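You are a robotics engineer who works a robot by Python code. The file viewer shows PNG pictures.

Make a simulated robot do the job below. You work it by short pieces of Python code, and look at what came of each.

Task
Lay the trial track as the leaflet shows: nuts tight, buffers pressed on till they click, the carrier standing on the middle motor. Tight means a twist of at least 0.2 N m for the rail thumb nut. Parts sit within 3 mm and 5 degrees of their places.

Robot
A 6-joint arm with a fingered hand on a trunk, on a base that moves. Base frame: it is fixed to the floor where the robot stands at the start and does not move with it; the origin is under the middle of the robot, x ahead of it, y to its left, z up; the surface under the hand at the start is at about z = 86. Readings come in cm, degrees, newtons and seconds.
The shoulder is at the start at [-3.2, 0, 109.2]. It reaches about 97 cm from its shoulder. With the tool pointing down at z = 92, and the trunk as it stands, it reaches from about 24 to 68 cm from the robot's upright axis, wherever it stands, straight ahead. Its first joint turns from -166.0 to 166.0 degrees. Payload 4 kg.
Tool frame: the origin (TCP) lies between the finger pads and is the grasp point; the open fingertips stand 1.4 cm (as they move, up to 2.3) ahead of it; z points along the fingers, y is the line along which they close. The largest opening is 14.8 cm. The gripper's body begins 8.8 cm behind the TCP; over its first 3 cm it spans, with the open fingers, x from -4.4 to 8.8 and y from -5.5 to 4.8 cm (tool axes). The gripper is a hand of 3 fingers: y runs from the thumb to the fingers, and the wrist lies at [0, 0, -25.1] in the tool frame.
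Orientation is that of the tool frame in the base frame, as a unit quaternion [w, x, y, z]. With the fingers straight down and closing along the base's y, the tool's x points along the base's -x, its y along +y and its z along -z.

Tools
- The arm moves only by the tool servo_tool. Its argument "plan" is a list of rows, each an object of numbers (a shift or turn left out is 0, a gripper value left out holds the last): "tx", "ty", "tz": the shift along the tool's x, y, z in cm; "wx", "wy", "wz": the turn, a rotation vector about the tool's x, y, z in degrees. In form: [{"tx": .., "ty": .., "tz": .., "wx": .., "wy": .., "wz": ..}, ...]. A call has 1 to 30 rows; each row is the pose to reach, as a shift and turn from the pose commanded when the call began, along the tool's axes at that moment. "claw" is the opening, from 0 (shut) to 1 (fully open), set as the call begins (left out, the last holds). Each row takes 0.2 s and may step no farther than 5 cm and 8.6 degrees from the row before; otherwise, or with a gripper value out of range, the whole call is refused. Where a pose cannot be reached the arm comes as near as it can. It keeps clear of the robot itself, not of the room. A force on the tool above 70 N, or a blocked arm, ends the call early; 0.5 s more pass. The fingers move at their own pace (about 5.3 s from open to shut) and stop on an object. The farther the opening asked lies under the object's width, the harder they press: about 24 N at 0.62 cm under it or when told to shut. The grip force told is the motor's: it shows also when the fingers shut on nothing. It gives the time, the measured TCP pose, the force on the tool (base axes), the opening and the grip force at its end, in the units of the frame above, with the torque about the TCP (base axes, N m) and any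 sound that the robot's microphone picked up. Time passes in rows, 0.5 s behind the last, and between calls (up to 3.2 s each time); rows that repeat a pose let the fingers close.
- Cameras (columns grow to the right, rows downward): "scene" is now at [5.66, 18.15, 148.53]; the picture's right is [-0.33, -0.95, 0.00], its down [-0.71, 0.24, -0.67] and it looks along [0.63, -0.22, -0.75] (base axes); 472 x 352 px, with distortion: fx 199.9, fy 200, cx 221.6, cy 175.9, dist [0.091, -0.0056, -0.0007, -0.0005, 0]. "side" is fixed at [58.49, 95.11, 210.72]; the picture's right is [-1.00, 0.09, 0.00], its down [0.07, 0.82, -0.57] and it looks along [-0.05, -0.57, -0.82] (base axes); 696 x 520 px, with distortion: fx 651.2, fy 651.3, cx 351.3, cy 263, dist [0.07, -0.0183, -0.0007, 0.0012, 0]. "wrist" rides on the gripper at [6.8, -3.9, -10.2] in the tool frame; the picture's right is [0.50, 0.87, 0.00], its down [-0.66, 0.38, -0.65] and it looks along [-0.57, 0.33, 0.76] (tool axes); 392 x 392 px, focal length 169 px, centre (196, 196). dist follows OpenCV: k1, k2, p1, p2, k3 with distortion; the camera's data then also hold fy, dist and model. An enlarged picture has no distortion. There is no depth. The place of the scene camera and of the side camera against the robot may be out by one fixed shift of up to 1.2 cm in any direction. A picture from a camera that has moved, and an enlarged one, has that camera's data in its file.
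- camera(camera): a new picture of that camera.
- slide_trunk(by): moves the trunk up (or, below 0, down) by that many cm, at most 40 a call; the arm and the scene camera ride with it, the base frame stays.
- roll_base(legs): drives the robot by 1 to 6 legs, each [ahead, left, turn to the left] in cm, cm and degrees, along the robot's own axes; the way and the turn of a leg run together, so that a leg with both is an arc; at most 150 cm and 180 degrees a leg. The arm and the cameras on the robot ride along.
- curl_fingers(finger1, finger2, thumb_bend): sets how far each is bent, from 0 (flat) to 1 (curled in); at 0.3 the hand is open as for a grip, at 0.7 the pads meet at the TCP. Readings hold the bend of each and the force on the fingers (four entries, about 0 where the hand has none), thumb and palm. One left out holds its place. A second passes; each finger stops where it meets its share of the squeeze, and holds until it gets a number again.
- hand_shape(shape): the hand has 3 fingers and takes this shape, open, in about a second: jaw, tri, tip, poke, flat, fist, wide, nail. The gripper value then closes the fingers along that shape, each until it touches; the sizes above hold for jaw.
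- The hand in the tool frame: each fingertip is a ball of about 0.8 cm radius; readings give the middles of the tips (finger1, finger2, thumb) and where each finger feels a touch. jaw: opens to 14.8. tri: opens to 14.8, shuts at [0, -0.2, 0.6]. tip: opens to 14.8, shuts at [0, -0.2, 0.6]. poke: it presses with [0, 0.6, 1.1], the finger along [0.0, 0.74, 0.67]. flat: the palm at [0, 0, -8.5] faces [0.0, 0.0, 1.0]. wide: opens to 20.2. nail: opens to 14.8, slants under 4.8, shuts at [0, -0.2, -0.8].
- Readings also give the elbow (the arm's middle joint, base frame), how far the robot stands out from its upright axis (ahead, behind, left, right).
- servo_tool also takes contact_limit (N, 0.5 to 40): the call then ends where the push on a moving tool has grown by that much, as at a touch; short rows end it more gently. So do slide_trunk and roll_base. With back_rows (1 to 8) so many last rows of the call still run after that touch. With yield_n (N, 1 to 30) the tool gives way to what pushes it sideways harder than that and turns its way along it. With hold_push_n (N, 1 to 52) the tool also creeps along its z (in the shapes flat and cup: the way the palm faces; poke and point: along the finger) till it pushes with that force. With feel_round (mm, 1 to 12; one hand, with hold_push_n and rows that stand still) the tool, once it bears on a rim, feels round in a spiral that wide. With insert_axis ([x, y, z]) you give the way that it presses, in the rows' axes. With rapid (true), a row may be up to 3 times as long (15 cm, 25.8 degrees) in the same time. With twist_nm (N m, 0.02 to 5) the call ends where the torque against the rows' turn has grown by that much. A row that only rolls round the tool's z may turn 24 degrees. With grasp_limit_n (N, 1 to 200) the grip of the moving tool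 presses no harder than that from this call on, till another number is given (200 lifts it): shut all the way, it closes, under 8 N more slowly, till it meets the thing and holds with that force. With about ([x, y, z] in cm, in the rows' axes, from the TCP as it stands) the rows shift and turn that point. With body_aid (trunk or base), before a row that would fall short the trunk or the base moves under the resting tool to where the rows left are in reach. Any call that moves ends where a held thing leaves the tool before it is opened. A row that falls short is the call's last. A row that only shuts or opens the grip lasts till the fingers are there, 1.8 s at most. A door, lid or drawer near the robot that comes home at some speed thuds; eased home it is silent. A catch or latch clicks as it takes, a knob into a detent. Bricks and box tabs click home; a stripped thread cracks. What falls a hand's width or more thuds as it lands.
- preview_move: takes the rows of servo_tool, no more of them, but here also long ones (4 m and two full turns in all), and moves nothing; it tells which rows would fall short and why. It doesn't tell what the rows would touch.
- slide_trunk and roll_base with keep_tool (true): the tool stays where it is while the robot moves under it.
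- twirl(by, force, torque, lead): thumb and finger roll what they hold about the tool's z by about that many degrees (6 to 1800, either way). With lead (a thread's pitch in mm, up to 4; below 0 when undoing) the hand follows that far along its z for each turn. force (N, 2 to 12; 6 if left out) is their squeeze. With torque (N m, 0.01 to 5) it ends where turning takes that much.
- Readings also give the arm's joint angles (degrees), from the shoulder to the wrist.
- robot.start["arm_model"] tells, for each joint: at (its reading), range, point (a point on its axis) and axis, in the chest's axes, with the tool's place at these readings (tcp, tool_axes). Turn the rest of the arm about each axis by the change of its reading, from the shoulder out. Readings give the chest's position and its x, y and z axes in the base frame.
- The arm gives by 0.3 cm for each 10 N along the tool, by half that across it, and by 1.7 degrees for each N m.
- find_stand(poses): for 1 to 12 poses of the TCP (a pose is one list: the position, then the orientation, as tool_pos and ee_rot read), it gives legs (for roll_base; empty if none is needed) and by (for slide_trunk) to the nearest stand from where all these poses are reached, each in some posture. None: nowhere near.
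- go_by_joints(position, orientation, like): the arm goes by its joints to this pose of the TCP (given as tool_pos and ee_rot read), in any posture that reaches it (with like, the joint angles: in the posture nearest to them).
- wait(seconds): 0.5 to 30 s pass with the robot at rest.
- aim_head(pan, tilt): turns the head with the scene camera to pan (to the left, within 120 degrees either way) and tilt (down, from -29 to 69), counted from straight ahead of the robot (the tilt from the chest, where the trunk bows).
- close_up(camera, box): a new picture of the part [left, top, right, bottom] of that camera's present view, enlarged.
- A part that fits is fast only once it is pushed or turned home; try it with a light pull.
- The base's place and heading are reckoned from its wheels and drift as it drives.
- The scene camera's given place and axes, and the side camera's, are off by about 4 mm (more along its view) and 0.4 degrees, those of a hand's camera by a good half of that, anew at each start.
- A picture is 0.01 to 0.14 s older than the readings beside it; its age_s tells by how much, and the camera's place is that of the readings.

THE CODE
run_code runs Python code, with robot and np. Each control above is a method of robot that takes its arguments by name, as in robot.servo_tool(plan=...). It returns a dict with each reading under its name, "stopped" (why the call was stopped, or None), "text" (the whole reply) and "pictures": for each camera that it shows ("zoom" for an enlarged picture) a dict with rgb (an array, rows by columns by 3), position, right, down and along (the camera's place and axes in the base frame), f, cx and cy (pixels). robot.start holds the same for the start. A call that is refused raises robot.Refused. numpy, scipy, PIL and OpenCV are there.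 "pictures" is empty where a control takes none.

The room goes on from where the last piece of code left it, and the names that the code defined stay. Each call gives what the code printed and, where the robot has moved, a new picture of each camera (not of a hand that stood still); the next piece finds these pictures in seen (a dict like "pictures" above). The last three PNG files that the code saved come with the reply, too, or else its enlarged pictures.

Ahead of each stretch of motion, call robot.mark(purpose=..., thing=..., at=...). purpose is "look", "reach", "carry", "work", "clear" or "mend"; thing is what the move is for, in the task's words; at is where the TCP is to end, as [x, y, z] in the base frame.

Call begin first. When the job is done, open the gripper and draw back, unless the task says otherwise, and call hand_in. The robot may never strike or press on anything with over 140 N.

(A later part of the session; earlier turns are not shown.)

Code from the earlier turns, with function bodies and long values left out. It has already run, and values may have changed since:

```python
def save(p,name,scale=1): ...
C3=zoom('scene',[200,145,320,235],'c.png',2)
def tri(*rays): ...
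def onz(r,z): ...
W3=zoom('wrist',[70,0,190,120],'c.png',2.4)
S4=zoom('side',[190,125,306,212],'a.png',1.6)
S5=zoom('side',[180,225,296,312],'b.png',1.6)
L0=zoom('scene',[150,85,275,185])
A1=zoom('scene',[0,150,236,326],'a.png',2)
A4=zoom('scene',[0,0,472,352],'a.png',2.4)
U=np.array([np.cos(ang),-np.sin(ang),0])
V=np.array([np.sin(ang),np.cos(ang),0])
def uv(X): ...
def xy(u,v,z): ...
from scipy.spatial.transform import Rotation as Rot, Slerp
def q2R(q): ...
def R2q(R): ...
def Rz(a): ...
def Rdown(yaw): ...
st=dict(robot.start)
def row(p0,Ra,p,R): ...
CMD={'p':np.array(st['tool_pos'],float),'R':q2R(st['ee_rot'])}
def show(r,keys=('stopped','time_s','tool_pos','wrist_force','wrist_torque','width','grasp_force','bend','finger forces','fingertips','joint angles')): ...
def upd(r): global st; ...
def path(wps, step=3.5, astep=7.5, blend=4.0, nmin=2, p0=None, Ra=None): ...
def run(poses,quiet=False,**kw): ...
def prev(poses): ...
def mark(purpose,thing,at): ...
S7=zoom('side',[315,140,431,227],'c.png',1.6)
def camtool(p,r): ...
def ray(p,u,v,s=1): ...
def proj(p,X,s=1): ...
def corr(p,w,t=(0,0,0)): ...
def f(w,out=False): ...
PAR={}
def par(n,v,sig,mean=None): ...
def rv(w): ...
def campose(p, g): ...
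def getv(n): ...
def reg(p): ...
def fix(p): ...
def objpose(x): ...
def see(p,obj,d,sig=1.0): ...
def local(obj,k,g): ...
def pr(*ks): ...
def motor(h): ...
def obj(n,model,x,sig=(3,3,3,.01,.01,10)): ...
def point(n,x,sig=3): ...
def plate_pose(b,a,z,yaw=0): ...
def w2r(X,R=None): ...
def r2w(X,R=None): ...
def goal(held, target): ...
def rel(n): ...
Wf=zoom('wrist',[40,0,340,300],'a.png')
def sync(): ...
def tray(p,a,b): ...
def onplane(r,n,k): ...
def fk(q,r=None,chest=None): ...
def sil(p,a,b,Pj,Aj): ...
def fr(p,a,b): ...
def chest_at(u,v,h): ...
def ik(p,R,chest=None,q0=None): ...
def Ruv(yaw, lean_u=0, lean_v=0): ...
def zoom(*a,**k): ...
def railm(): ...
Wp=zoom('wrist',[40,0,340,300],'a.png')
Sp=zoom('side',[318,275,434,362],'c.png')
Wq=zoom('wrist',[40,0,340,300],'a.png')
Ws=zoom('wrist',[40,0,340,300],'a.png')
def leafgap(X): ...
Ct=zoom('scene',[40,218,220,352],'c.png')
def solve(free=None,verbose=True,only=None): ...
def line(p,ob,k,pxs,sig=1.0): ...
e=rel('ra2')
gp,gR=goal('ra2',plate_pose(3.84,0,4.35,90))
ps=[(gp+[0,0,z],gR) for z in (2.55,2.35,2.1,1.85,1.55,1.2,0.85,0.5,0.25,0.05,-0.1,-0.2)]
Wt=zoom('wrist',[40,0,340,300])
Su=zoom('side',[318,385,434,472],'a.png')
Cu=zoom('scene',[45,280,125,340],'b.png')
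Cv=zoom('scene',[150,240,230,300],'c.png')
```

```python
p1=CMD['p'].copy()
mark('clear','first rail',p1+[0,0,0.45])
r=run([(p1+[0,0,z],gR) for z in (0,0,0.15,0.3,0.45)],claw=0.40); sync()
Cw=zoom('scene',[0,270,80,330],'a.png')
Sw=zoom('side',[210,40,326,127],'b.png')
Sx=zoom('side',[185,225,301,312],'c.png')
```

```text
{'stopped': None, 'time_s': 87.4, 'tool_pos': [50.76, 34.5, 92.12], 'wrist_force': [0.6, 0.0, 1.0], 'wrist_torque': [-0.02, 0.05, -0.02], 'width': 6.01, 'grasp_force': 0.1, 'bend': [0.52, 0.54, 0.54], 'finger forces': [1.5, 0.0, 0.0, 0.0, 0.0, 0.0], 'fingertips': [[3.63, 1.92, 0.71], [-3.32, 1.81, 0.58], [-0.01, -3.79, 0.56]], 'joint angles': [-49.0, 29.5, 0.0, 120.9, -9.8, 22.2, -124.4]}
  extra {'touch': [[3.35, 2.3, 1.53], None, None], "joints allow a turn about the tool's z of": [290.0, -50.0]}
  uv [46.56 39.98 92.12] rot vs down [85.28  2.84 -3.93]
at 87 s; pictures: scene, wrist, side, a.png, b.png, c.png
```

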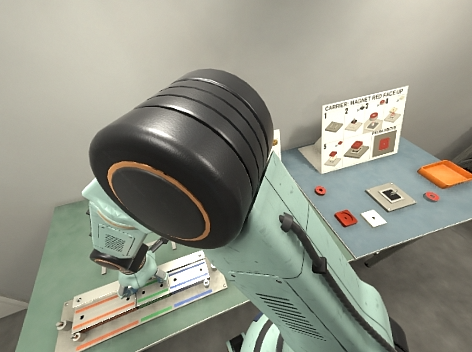

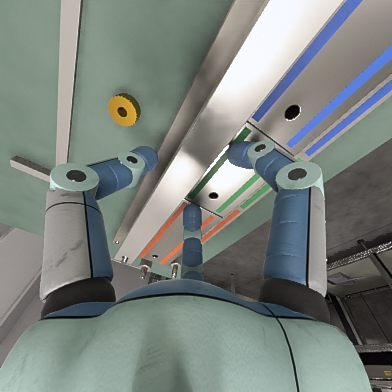

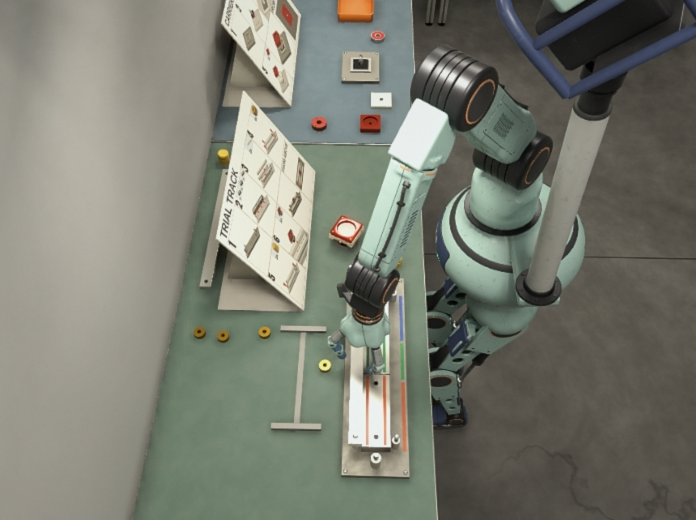

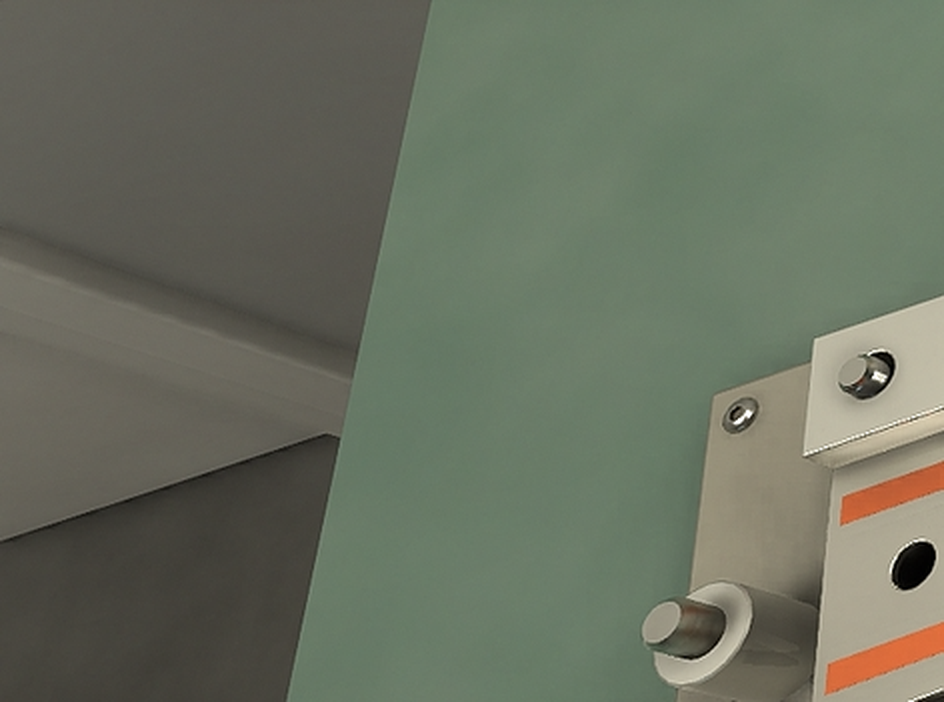

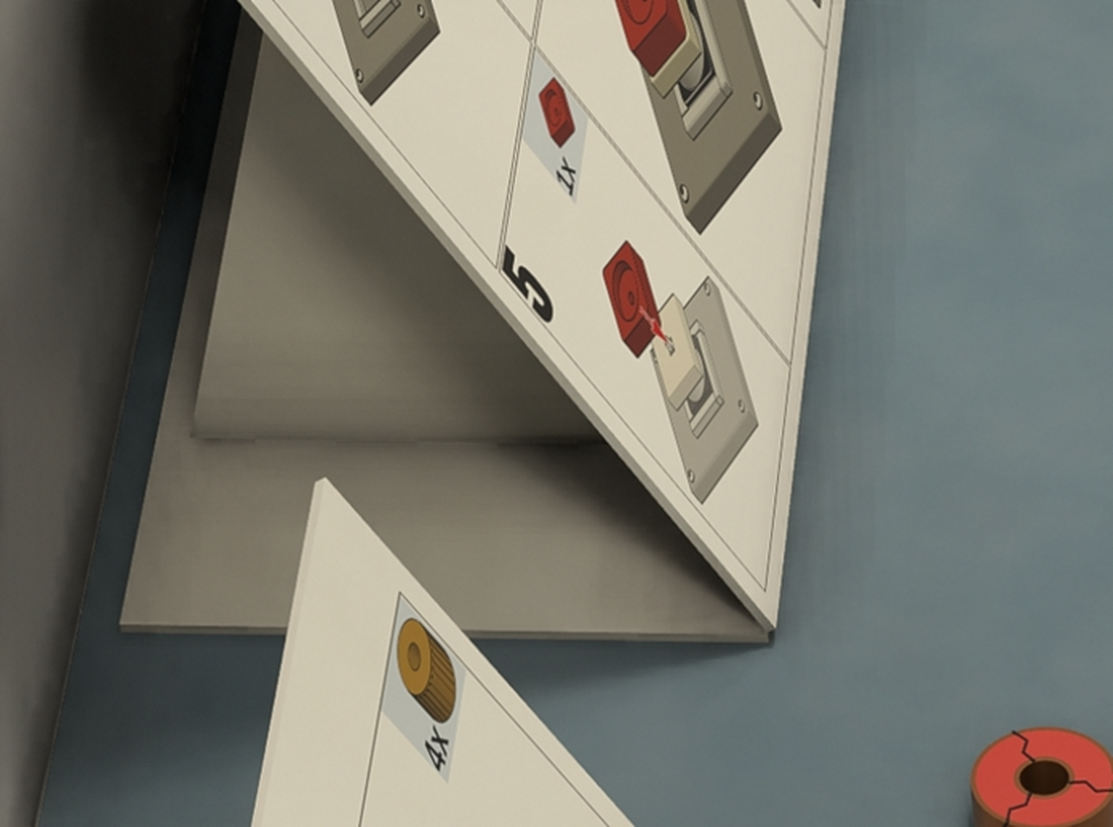

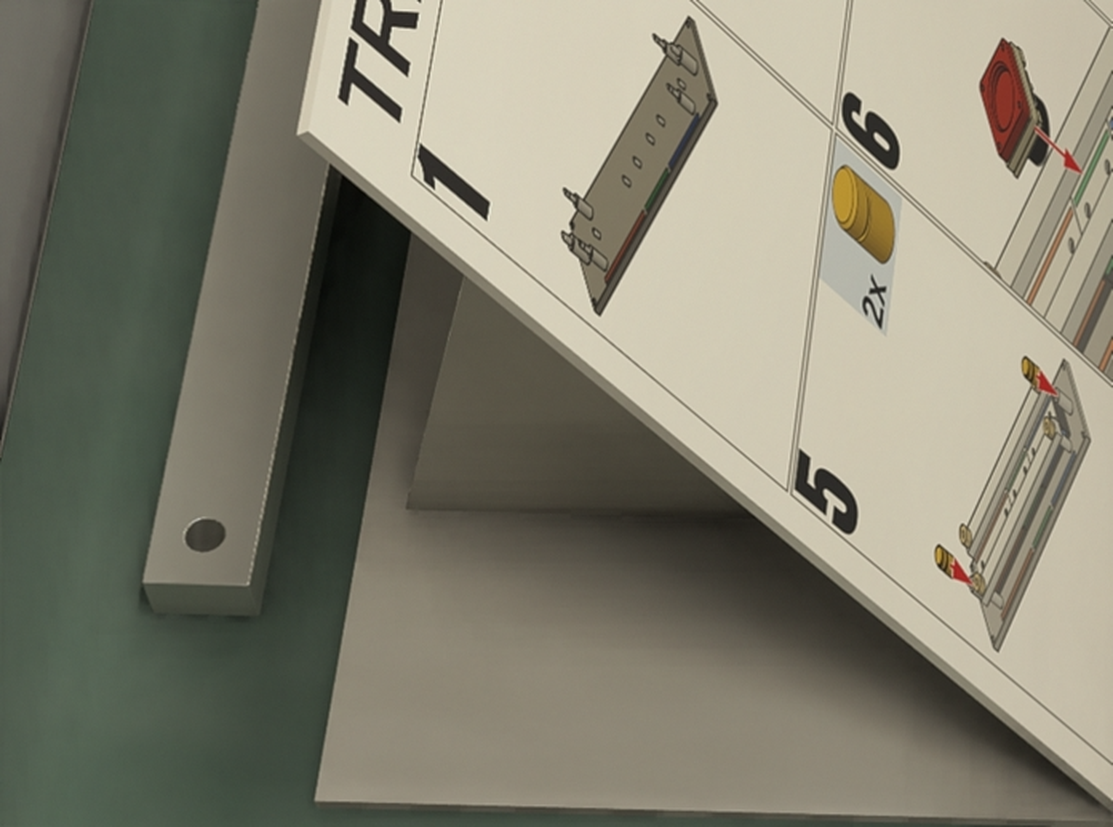

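```python
Cw['view']='sv2'
print('door',[uv(onz(fr(Cw,a,b),0)) for a,b in [(0,541),(328,434)]],uv(onz(fr(A1,0,436),0)))
print('door z1',[uv(onz(fr(Cw,a,b),0.5)) for a,b in [(0,541),(328,434)]])
print('leaf tl',uv(tri(fr(S5,356,131),fr(L0,37,60))[0]),'tr',uv(tri(fr(Sw,325,477),fr(A4,669,207))[0]))
print('back corner',uv(onplane(fr(S5,344,134),V,26.8)),uv(onplane(fr(Sw,314,481),V,-15.2)))
print('table back',uv(onz(fr(S5,136,0),86)),uv(onz(fr(S5,0,690),86)))
h1=onz(fr(S5,252,535),87.32);h2=onz(fr(S4,354,458),87.32)
print('rail2',uv(h1),uv(h2),uv(onz(fr(S5,191,582),87.32)),uv(onz(fr(S4,316,421),87.32)),'buf2',uv(onz(fr(S4,319,264),88.75)))
x=onz(fr(S5,455,509),86.3);print('prop',uv(x),uv(onplane(fr(S5,510,280),V,x@V)),'foot',uv(onz(fr(S5,362,800),86.3)))
x=onz(fr(Sw,191,437),86.3);print('prop2',uv(x),uv(onplane(fr(Sw,263,32),V,x@V)),'foot',uv(onz(fr(Sw,121,624),86.3)))
Wx=zoom('wrist',[40,0,340,300],'a.png')
for nm_,p,pp in [('r6.2',Wf,[(32,548),(182,456)]),('r5.07',Wq,[(56,548),(232,479)]),('r2.5',Ws,[(184,559),(345,522)])]:
    print(nm_,[onplane(tray(p,*q),[1,0,0],k) for q,k in zip(pp,(1.05,.9))])
print('outer r2.5',onplane(tray(Ws,112,556),[1,0,0],1.05))
```

```text
door [array([ 89.63, 146.41,   0.  ]), array([ 89.56, 130.7 ,   0.  ])] [ 88.76 156.91   0.  ]
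door z1 [array([ 89.42, 146.02,   0.5 ]), array([ 89.34, 130.36,   0.5 ])]
leaf tl [ 74.43  26.75 112.36] tr [ 74.23 -15.23 112.4 ]
back corner [ 74.68  26.8  112.36] [ 74.5  -15.2  112.37]
table back [87.95  2.88 86.  ] [87.79 23.8  86.  ]
rail2 [82.09 20.1  87.32] [ 81.78 -13.13  87.32] [83.34 21.47 87.32] [ 82.99 -14.45  87.32] buf2 [ 83.29 -18.92  88.75]
prop [77.57 18.56 86.3 ] [74.83 18.56 95.9 ] foot [78.66 26.79 86.3 ]
prop2 [ 85.59 -47.64  86.3 ] [ 81.39 -47.64 100.73] foot [ 86.56 -39.38  86.3 ]
r6.2 [array([ 1.05, -6.85, -4.99]), array([ 0.9 , -6.45, -1.57])]
r5.07 [array([ 1.05, -6.66, -4.85]), array([ 0.9 , -5.57, -1.59])]
r2.5 [array([ 1.05, -5.37, -4.18]), array([ 0.9 , -3.45, -1.36])]
outer r2.5 [ 1.05 -6.11 -4.64]
at 87 s; pictures: a.png
```

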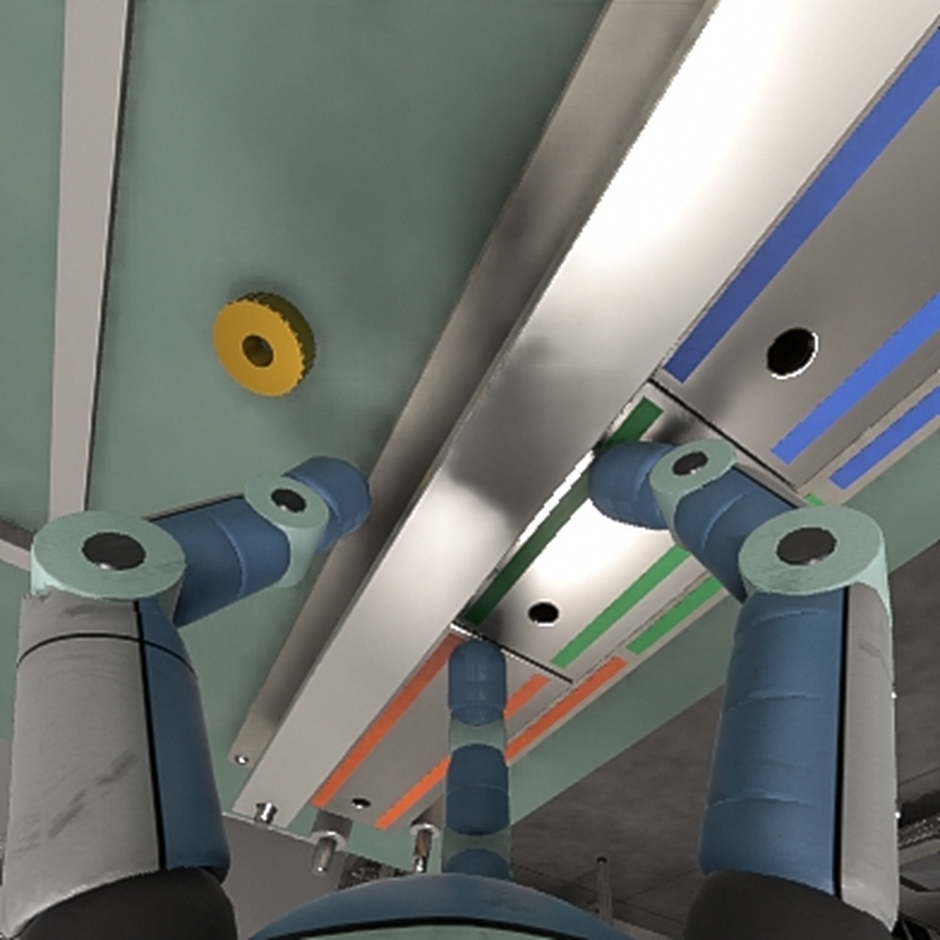

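```python
def hand_pts(r,rt=None):
    out=[]
    for ang_,rr in ((30,r),(150,r),(270,rt or r)):
        e=np.array([np.cos(np.radians(ang_)),np.sin(np.radians(ang_)),0]);l=np.array([-e[1],e[0],0])
        rk=np.interp(rr,[.8,2.5,3.8,5.07,6.2,8.2],[4.3,5.37,6.2,6.66,6.85,7.2]);zk=np.interp(rr,[.8,2.5,5.07,8.2],[-3.9,-4.18,-4.85,-5.3]);rd=np.interp(rr,[.8,2.5,5.07,8.2],[2.2,3.45,5.57,8])
        ch=[e*rr+[0,0,.6],e*rd+[0,0,-1.3],e*rk+[0,0,zk],e*3.7+[0,0,-8.8]]
        for a,b in zip(ch,ch[1:]):
            for s in np.linspace(0,1,4): out.append(('finger',a+(b-a)*s,.87))
        for s in (-1,1): out.append(('knuckle',ch[2]+l*s*.5,.87))
    for a in np.radians(np.arange(0,360,15)):
        for z,rr in ((-9.3,4.8),(-11,4.8),(-13,4.3),(-16,3.2),(-19,3.6),(-22,4.3)): out.append(('body',np.array([np.cos(a)*(rr-.5),np.sin(a)*(rr-.5),z]),.5))
    for x in (5.6,8.8):
        for y in (-5.5,-2.5):
            for z in (-10,-13): out.append(('cam',np.array([x,y,z]),.2))
    return out
def arm_pts(q,chest=None):
    _,_,Pj,Aj=fk(q,chest=chest); w=Pj[5];ax=Aj[4];e1=Aj[5];e2=np.cross(ax,e1); out=[]
    for s in np.arange(4,22,0.5):
        for a in (-3.1,0,3.1):
            for b in (-4,-2,0,2,4): out.append(('forearm',w-ax*s+e1*a+e2*b,0))
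    for a in np.radians(np.arange(0,360,15)):
        for s in (-4,0,4): out.append(('wrist',w+3.55*(np.cos(a)*ax+np.sin(a)*e2)+e1*s,0))
    return out
def poly_d(Pq,poly):
    poly=np.array(poly,float); d=np.full(len(Pq),1e9); ins=np.ones(len(Pq),bool)
    for a,b in zip(poly,np.roll(poly,-1,0)):
        t=np.clip((Pq-a)@(b-a)/((b-a)@(b-a)),0,1); d=np.minimum(d,np.linalg.norm(Pq-a-t[:,None]*(b-a),axis=1))
        ins&=((b-a)[0]*(Pq-a)[:,1]-(b-a)[1]*(Pq-a)[:,0])>=0
    return np.where(ins,-d,d)
def prism(Q,poly,v0,v1):
    d=poly_d(Q[:,[0,2]],poly); dv=np.maximum(v0-Q[:,1],Q[:,1]-v1)
    return np.where((d>0)&(dv>0),np.hypot(d,dv),np.maximum(d,dv))
def obst(Q):
    return {'leaf':prism(Q,[(59.3,86.3),(59.8,86.2),(74.7,112.35),(74.3,112.6)],-15.3,26.9),'prop':prism(Q,[(59.8,86.2),(77.57,86.2),(71.6,107.2)],-7,18.6),
            'foot':prism(Q,[(59.5,86),(78.7,86),(78.7,86.35),(59.5,86.35)],-15.3,26.9),'wall':89.3-Q[:,0],
            'leaf2':prism(Q,[(67.3,86.2),(86.6,86.2),(82.8,112.6),(82.3,112.6)],-82,-39.2)}
def clear(poses,r,extra=(),q0=None,chest=None,world=False):
    best={};q=q0;H=hand_pts(r)+list(extra);qs=[]
    for i,(p,R) in enumerate(poses):
        q,e=ik(p,R,chest,q);qs.append(q)
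        if e>0.05: print('IK miss',i,e)
        L=[(n,p+R@x,rr) for n,x,rr in H]+arm_pts(q,chest)
        Q=np.array([uv(x if world else r2w(x)) for _,x,_ in L]);rr=np.array([l[2] for l in L])
        for k,d in obst(Q).items():
            d=d-rr;j=d.argmin()
            if k not in best or d[j]<best[k][0]: best[k]=(round(float(d[j]),2),L[j][0],i)
    return best,np.array(qs)
c2=(h1+h2)/2; yaw2=np.degrees(np.arctan2(*(uv(h2)-uv(h1))[[1,0]])); print(uv(c2),yaw2)
pg,Rg=w2r(c2+U*1.5,Ruv(yaw2)); pg[2]=87.55
p1=CMD['p'].copy()
ps=path([(p1+[0,0,5],Ruv(88)),(xy(55,25,110),Ruv(10)),(xy(69,7,118.5),Ruv(-70,-8)),(pg-U*1.3+[0,0,29.5],Ruv(yaw2,-4)),(pg+[0,0,23],Rg),(pg+[0,0,12],Rg)],step=3.8,astep=8.2,blend=3)
print(len(ps),prev(ps)); b,qs=clear(ps,4.15); print(b); print(qs.min(0),qs.max(0))
print(clear([(pg+[0,0,z],Rg) for z in (12,8,4,2,0)],4.15,q0=qs[-1])[0])
print(np.array([uv(p) for p,_ in ps])[-12:])
```

```text
[81.93  3.49 87.32] -90.54037964735566
31 would fall short: row 13 (row 13: joint 6 at its end (1 is at the shoulder); short by 4.0 cm and 193.0 degrees; another posture of the arm reaches the last pose; with body_aid the robot looks for a place from which the rows are in reach)
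{'leaf': (1.82, 'knuckle', 27), 'prop': (3.59, 'knuckle', 30), 'foot': (11.74, 'finger', 30), 'wall': (1.07, 'body', 30), 'leaf2': (36.12, 'knuckle', 30)}
[ -49.07    7.75    0.     48.19   -8.42   25.98 -124.96] [  3.14  51.5    0.   119.78   0.42  81.01  -2.55]
{'leaf': (1.03, 'forearm', 4), 'prop': (0.31, 'knuckle', 4), 'foot': (-0.03, 'finger', 4), 'wall': (1.07, 'body', 4), 'leaf2': (36.06, 'knuckle', 4)}
[[ 66.81   9.81 117.17]
 [ 68.28   8.   118.01]
 [ 70.75   6.55 118.27]
 [ 74.3    5.5  117.92]
 [ 77.92   4.48 117.52]
 [ 81.2    3.58 116.74]
 [ 82.81   3.27 114.03]
 [ 83.38   3.27 110.3 ]
 [ 83.51   3.27 106.53]
 [ 83.51   3.27 102.75]
 [ 83.51   3.27 100.42]
 [ 83.51   3.27  99.55]]
at 87 s; pictures: scene, wrist, side
```

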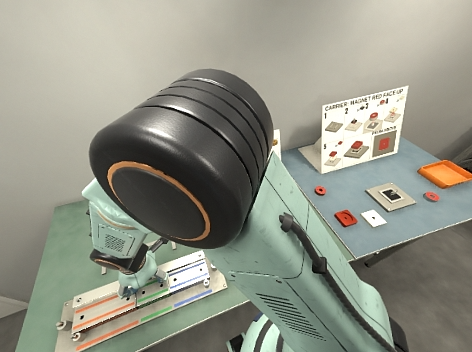

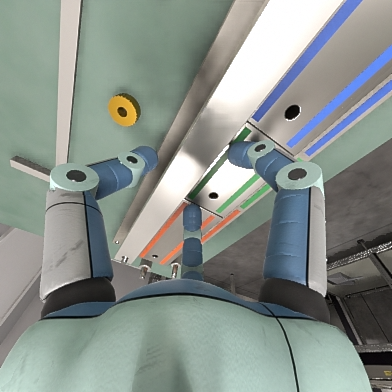

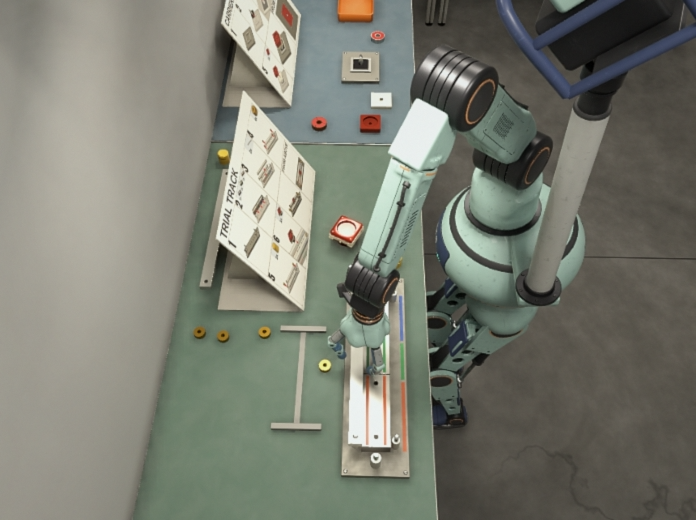

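```python
def rows(poses):
    out=[];wl=np.zeros(3)
    for p,R in poses:
        d=row(CMD['p'],CMD['R'],p,R); w=np.array([d['wx'],d['wy'],d['wz']]); n=np.linalg.norm(w)
        if n>1e-6: w=min([w*(1+360*k/n) for k in (-2,-1,0,1,2)],key=lambda x:np.linalg.norm(x-wl))
        d['wx'],d['wy'],d['wz']=[float(a) for a in w]; wl=w; out.append(d)
    return out
def run(poses,quiet=False,**kw):
    for i in range(0,len(poses),30):
        ch=poses[i:i+30]
        r=upd(robot.servo_tool(plan=rows(ch),**kw))
        if r['stopped'] or 'hold_push_n' in kw or 'yield_n' in kw:
            CMD['p']=np.array(r['tool_pos'],float); CMD['R']=q2R(r['ee_rot']) if ('yield_n' in kw or np.degrees(Rot.from_matrix(q2R(r['ee_rot']).T@ch[-1][1]).magnitude())>0.8) else ch[-1][1]
            if r['stopped']: break
        else: CMD['p'],CMD['R']=ch[-1][0].copy(),ch[-1][1].copy()
    if not quiet: show(r)
    return r
def prev(poses):
    k=max(1,int(np.ceil(len(poses)/30)))
    return robot.preview_move(plan=rows(poses)[::-1][::k][::-1])['text'].split('\nfingertips')[0]
ps=path([(p1+[0,0,5],Ruv(88)),(xy(55,25,110),Ruv(10)),(xy(69,7,118.5),Ruv(-70,-8)),(pg-U*1.6+[0,0,29.5],Ruv(yaw2,-4)),(pg-U*0.4+[0,0,24],Rg)],step=3.8,astep=8.2,blend=3)
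print(len(ps),prev(ps)); b,qs=clear(ps,4.0); print(b); assert prev(ps).startswith('every')
mark('reach','second rail',pg)
r=run(ps,claw=0.44); print(CMD['p']); sync()
Wy=zoom('wrist',[0,0,392,392],'a.png')
Sy=zoom('side',[130,60,390,255],'b.png')
```

```text
28 every row is in reach
{'leaf': (2.63, 'finger', 27), 'prop': (7.46, 'finger', 27), 'foot': (16.29, 'finger', 4), 'wall': (1.47, 'body', 27), 'leaf2': (36.39, 'knuckle', 27)}
{'stopped': None, 'time_s': 93.4, 'tool_pos': [83.09, -6.29, 111.27], 'wrist_force': [0.2, -0.9, 0.0], 'wrist_torque': [0.03, -0.01, 0.02], 'width': 6.56, 'grasp_force': 0.0, 'bend': [0.52, 0.53, 0.52], 'finger forces': [0.0, 0.1, 0.1, 0.0, 0.1, 0.0], 'fingertips': [[3.61, 2.2, 0.57], [-3.48, 2.06, 0.63], [-0.04, -4.01, 0.6]], 'joint angles': [3.1, 46.6, 0.0, 46.8, 0.4, 82.5, -2.5]}
  extra {"joints allow a turn about the tool's z of": [170.0, -170.0]}
  uv [ 83.27   3.08 111.27] rot vs down [-97.13   0.1    0.24]
[ 82.95  -6.09 111.55]
at 93 s; pictures: scene, wrist, side, a.png, b.png
```

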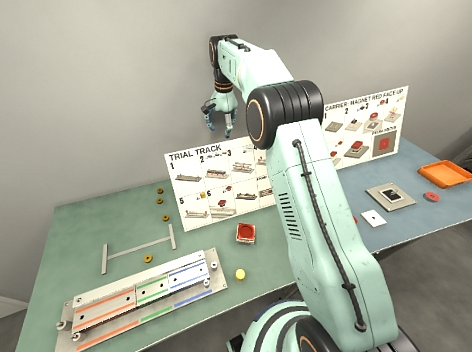

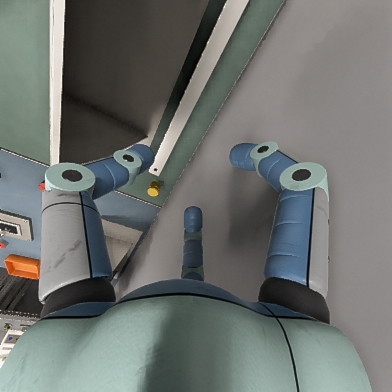

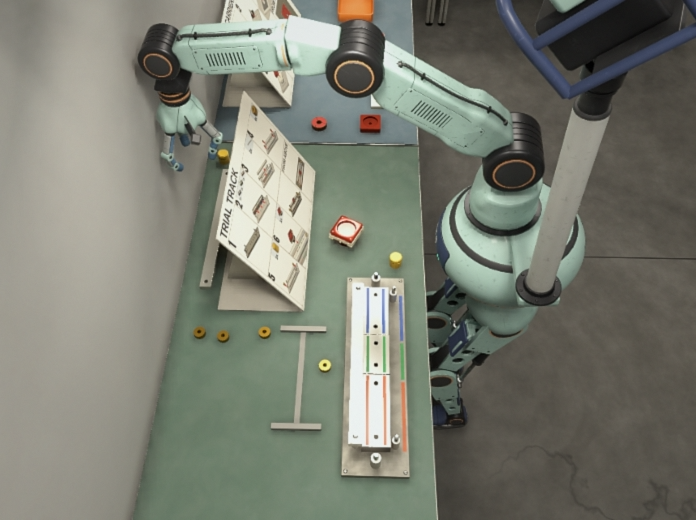

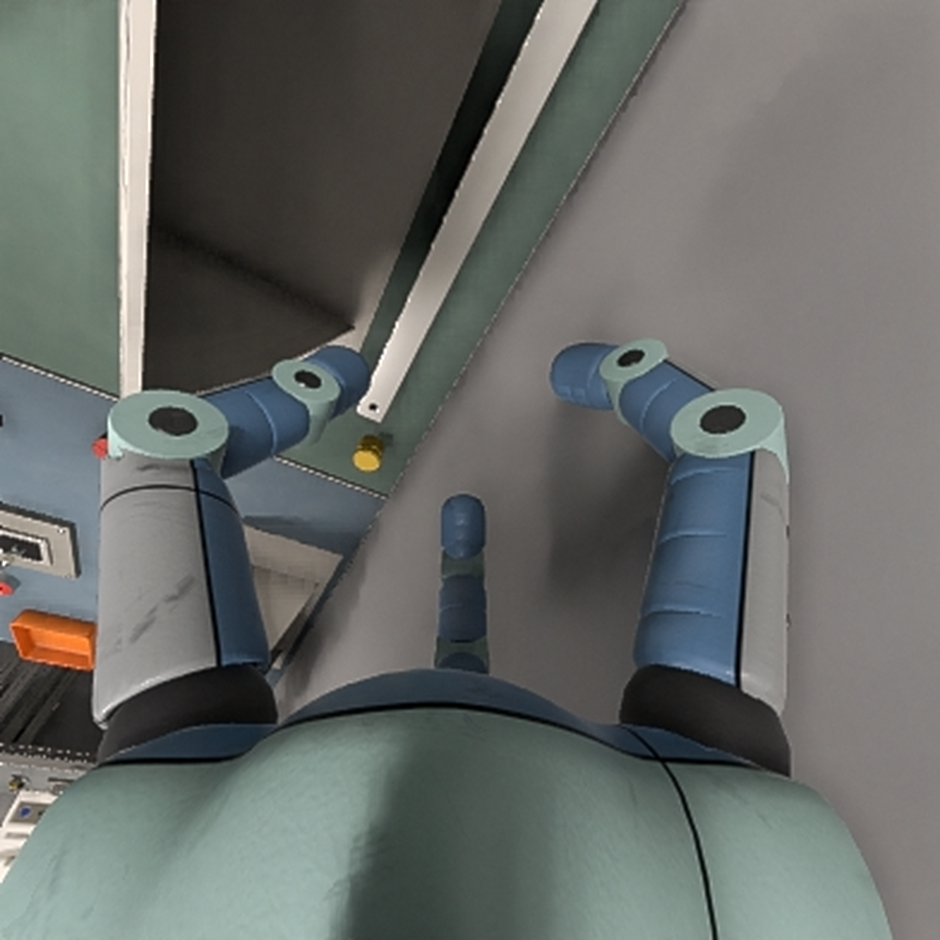

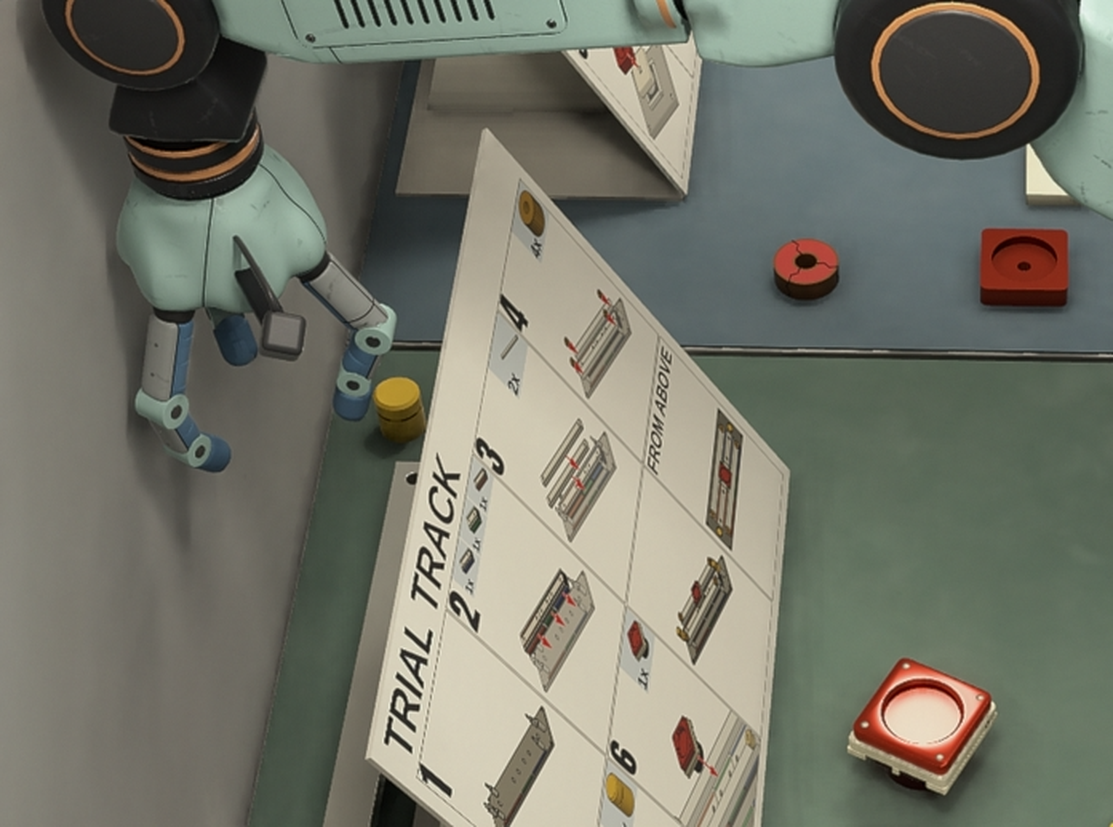

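```python
print([uv(onz(fr(Wy,a,b),87.32)) for a,b in [(373,407),(540,5),(595,5)]])
print('leaf',[uv(onz(fr(Wy,a,b),112.4)) for a,b in [(122,5),(133,5),(156,5),(120,380),(141,380)]])
print('prop',uv(onz(fr(Wy,354,327),86.3)),'foot',uv(onz(fr(Wy,499,5),86.3)),'back',uv(onz(fr(Wy,683,5),86)),'buf',uv(tri(fr(Wy,367,461),fr(S4,319,264))[0]))
Wz=zoom('wrist',[120,110,220,210],'a.png')
Wz2=zoom('wrist',[30,0,130,100],'b.png')
```

```text
[array([ 81.64, -13.06,  87.32]), array([80.58, 16.71, 87.32]), array([83.3 , 18.23, 87.32])]
leaf [array([ 74.2 ,   9.01, 112.4 ]), array([ 74.35,   9.09, 112.4 ]), array([ 74.66,   9.27, 112.4 ]), array([ 74.14,   1.58, 112.4 ]), array([ 74.61,   1.85, 112.4 ])]
prop [77.31 -6.72 86.3 ] foot [78.53 15.73 86.3 ] back [87.95 21.04 86.  ] buf [ 83.32 -18.87  88.7 ]
at 93 s; pictures: a.png, b.png
```

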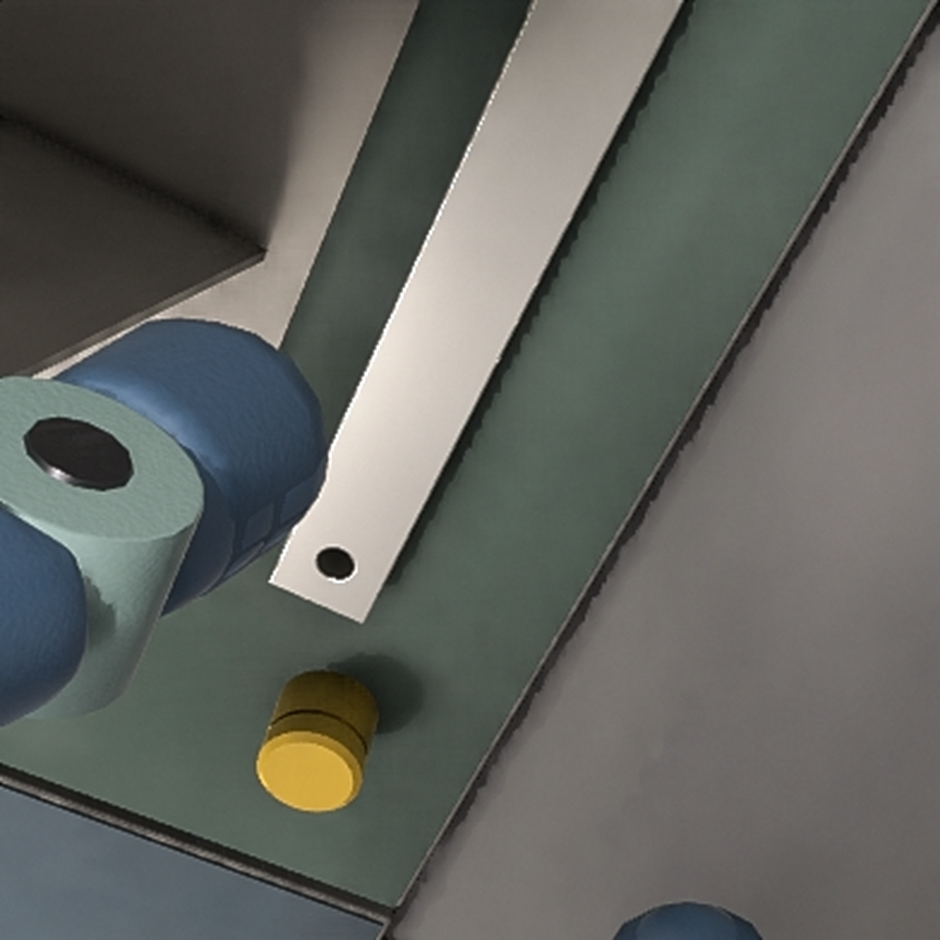

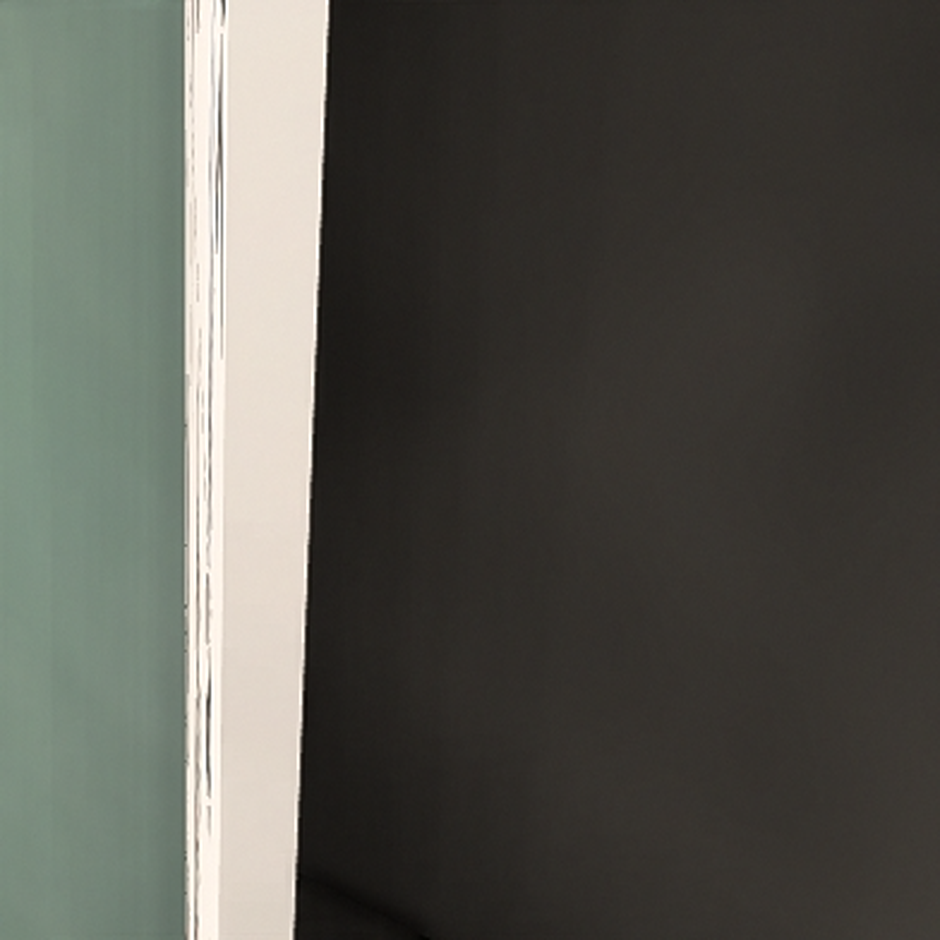

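```python
pg,Rg=w2r(c2+U*1.33,Ruv(yaw2,0.7)); pg[2]=87.55
mark('reach','second rail',pg)
r=run(path([(pg+[0,0,3.2],Rg)],step=2.6)); print(uv(CMD['p'])); sync()
Wy=zoom('wrist',[40,0,340,300],'a.png')
Sy=zoom('side',[160,110,334,240],'b.png')
Cy=zoom('scene',[175,105,265,172],'c.png')
print(clear([(CMD['p'],CMD['R']),(pg,Rg)],4.0)[0])
```

```text
{'stopped': None, 'time_s': 95.8, 'tool_pos': [83.17, -5.87, 91.02], 'wrist_force': [1.1, 0.7, 0.2], 'wrist_torque': [0.0, -0.01, -0.05], 'width': 6.57, 'grasp_force': 0.1, 'bend': [0.52, 0.53, 0.52], 'finger forces': [0.1, 0.0, 0.1, 0.1, 0.0, 0.0], 'fingertips': [[3.61, 2.2, 0.57], [-3.48, 2.06, 0.63], [-0.04, -4.01, 0.6]], 'joint angles': [2.8, 58.0, 0.0, 58.9, 0.4, 59.3, -2.4]}
  extra {"joints allow a turn about the tool's z of": [170.0, -170.0]}
  uv [83.3   3.51 91.02] rot vs down [-97.06   0.19   0.48]
[83.34  3.27 90.75]
{'leaf': (1.07, 'forearm', 1), 'prop': (0.26, 'knuckle', 1), 'foot': (-0.01, 'finger', 1), 'wall': (1.1, 'body', 1), 'leaf2': (36.11, 'knuckle', 1)}
at 96 s; pictures: scene, wrist, side, a.png, b.png, c.png
```

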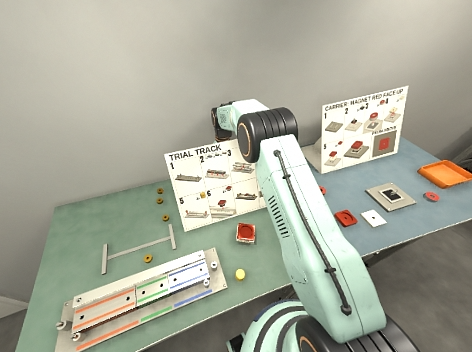

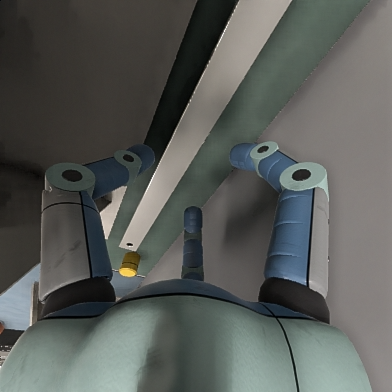

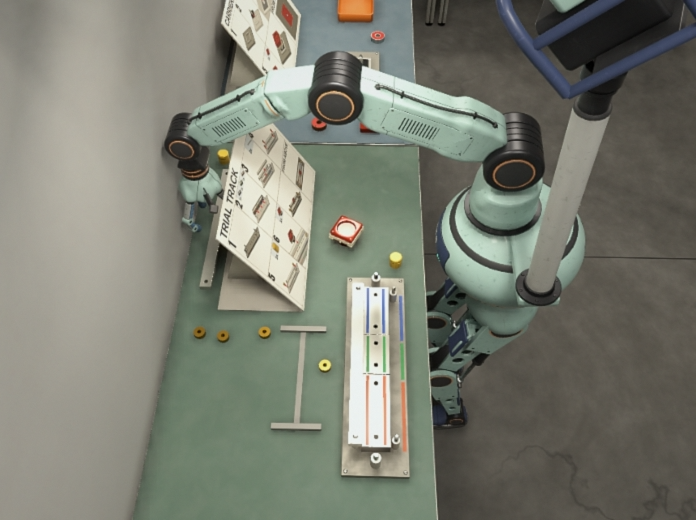

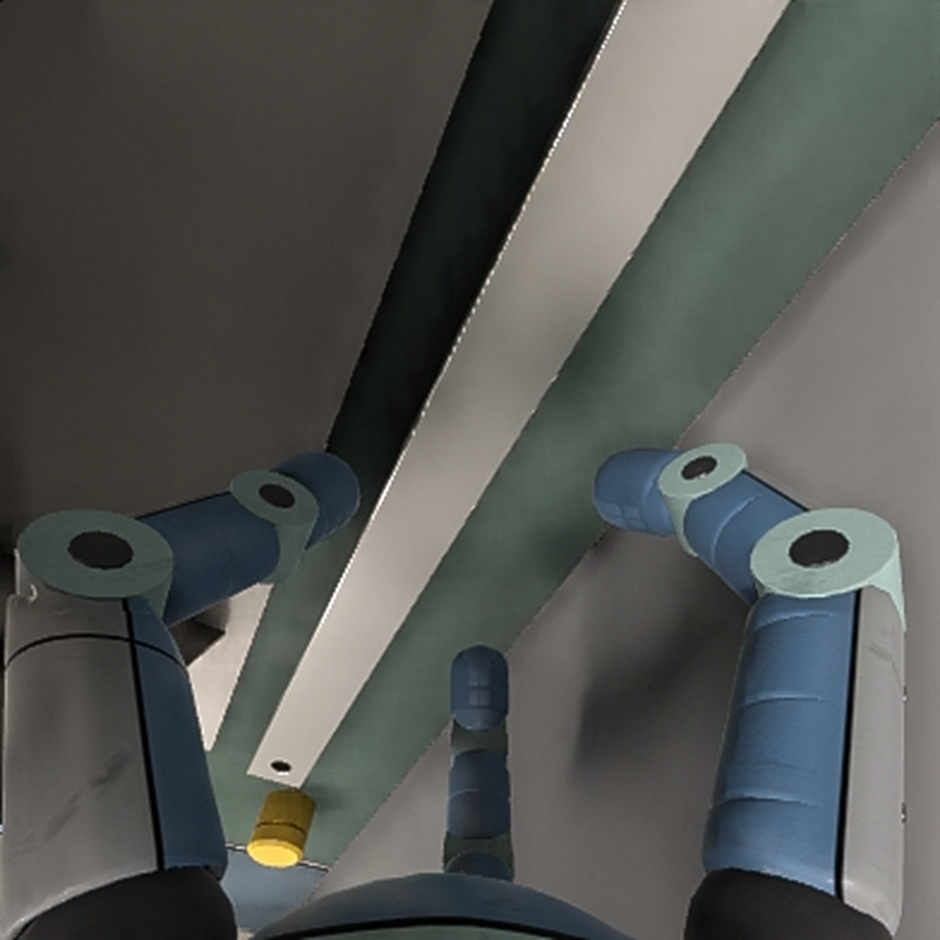

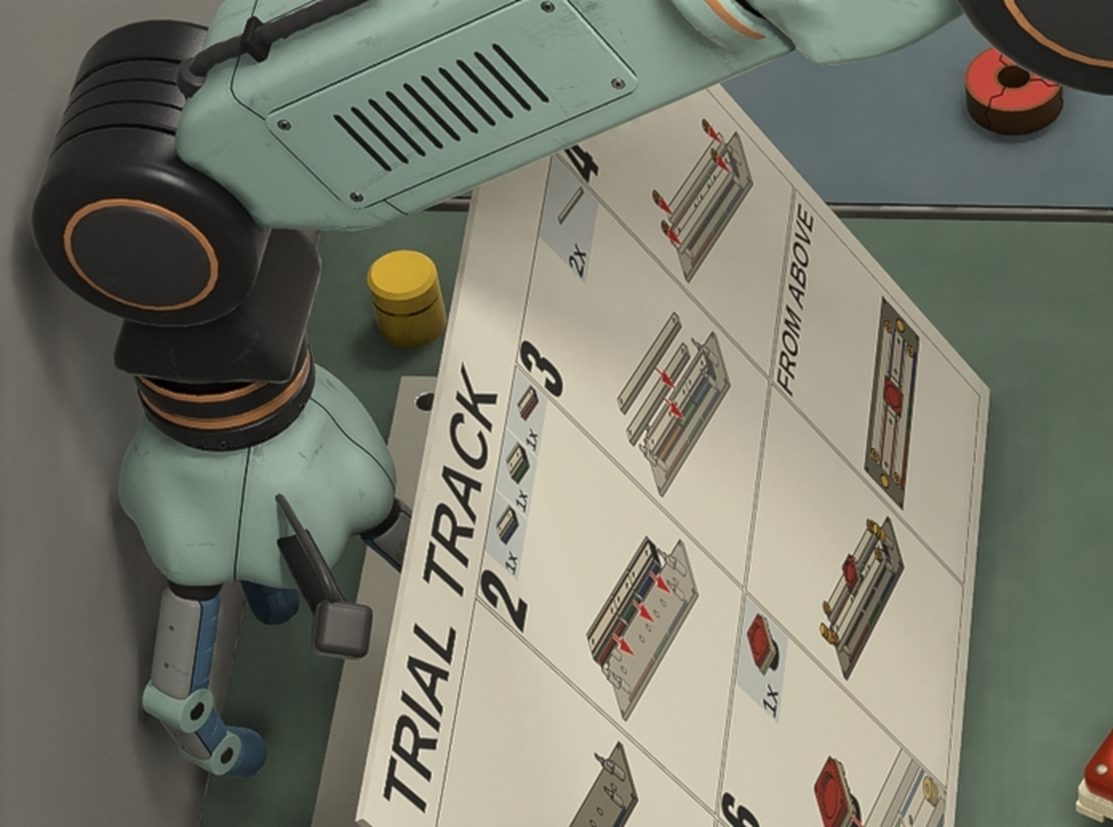

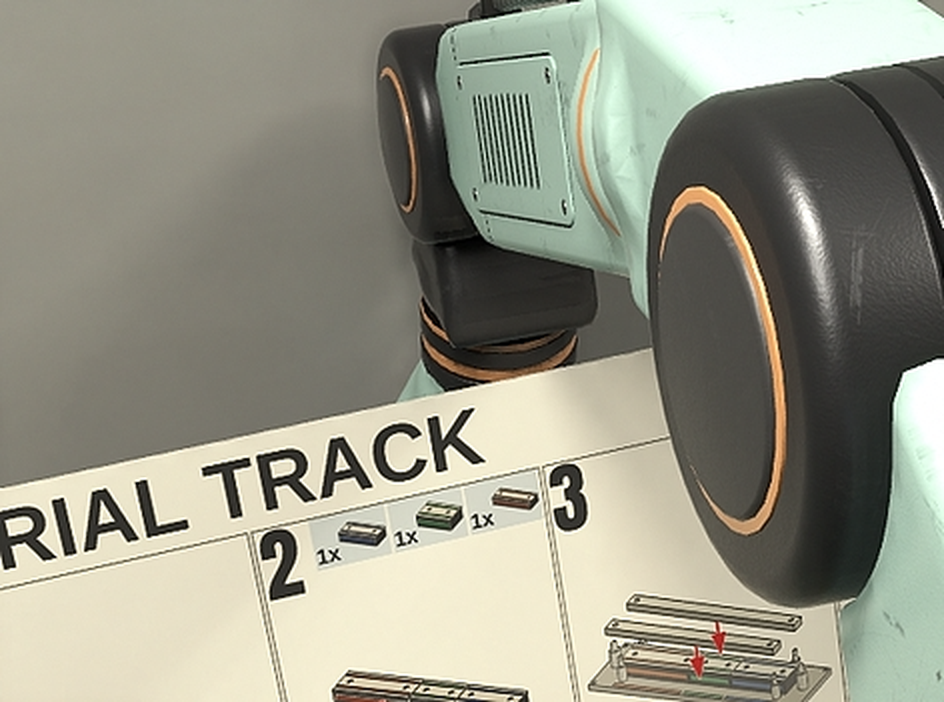

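```python
Cy['view']='sv2'
_,_,Pj,Aj=fk(st['joint angles']); Pw=np.array([r2w(x) for x in Pj])
print(sil(Cy,560,263,Pw,Aj),sil(Cy,620,276,Pw,Aj),sil(Sy,500,177,Pw,Aj))
E=[uv(onz(fr(Wy,a,b),87.35)) for a,b in [(281,766),(622,5),(787,5),(415,432),(553,380)]]; print(E, uv(r2w(pg)))
mark('reach','second rail',pg)
ps=[(np.r_[pg[:2],z],Rg) for z in (90.6,90.1,89.6,89.1,88.6,88.2,87.9,87.7,87.55,87.45,87.35)]
r=run(ps,contact_limit=3,grasp_limit_n=12)
Wy=zoom('wrist',[40,0,340,300],'a.png')
Sy=zoom('side',[160,110,334,240],'b.png')
Cy=zoom('scene',[175,105,265,172],'c.png')
```

```text
('along -12.2 dist 4.12', array([ 0.36, -0.93])) ('along -18.4 dist 4.12', array([ 0.36, -0.93])) ('along -11.7 dist 4.22', array([ 0.56, -0.83]))
[array([ 81.66, -12.93,  87.35]), array([80.64, 13.85, 87.35]), array([83.22, 15.29, 87.35]), array([80.6 ,  4.91, 87.35]), array([83.14,  7.91, 87.35])] [83.26  3.49 87.55]
{'stopped': "stopped in row 11: the force on the tool changed by as much as was asked; the commanded pose now lies on the row's line, as far along as the tool got", 'time_s': 98.8, 'tool_pos': [83.22, -6.24, 87.47], 'wrist_force': [-0.5, 0.2, 2.9], 'wrist_torque': [-0.04, -0.02, 0.0], 'width': 6.53, 'grasp_force': 0.0, 'bend': [0.52, 0.53, 0.52], 'finger forces': [0.0, 1.7, 0.1, 0.0, 0.1, 0.1], 'fingertips': [[3.5, 2.06, 0.63], [-3.48, 2.06, 0.63], [-0.04, -4.01, 0.6]], 'joint angles': [3.0, 61.3, 0.0, 58.3, 0.3, 56.7, -2.6]}
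  extra {'touch': [None, [-3.44, 2.19, 1.49], None], "joints allow a turn about the tool's z of": [170.0, -170.0], 'stopped in row 11': "the force on the tool changed by as much as was asked; the commanded pose now lies on the row's line, as far along as the tool got"}
  uv [83.39  3.15 87.47] rot vs down [-97.06   0.11   0.4 ]
at 99 s; pictures: scene, wrist, side, a.png, b.png, c.png
```

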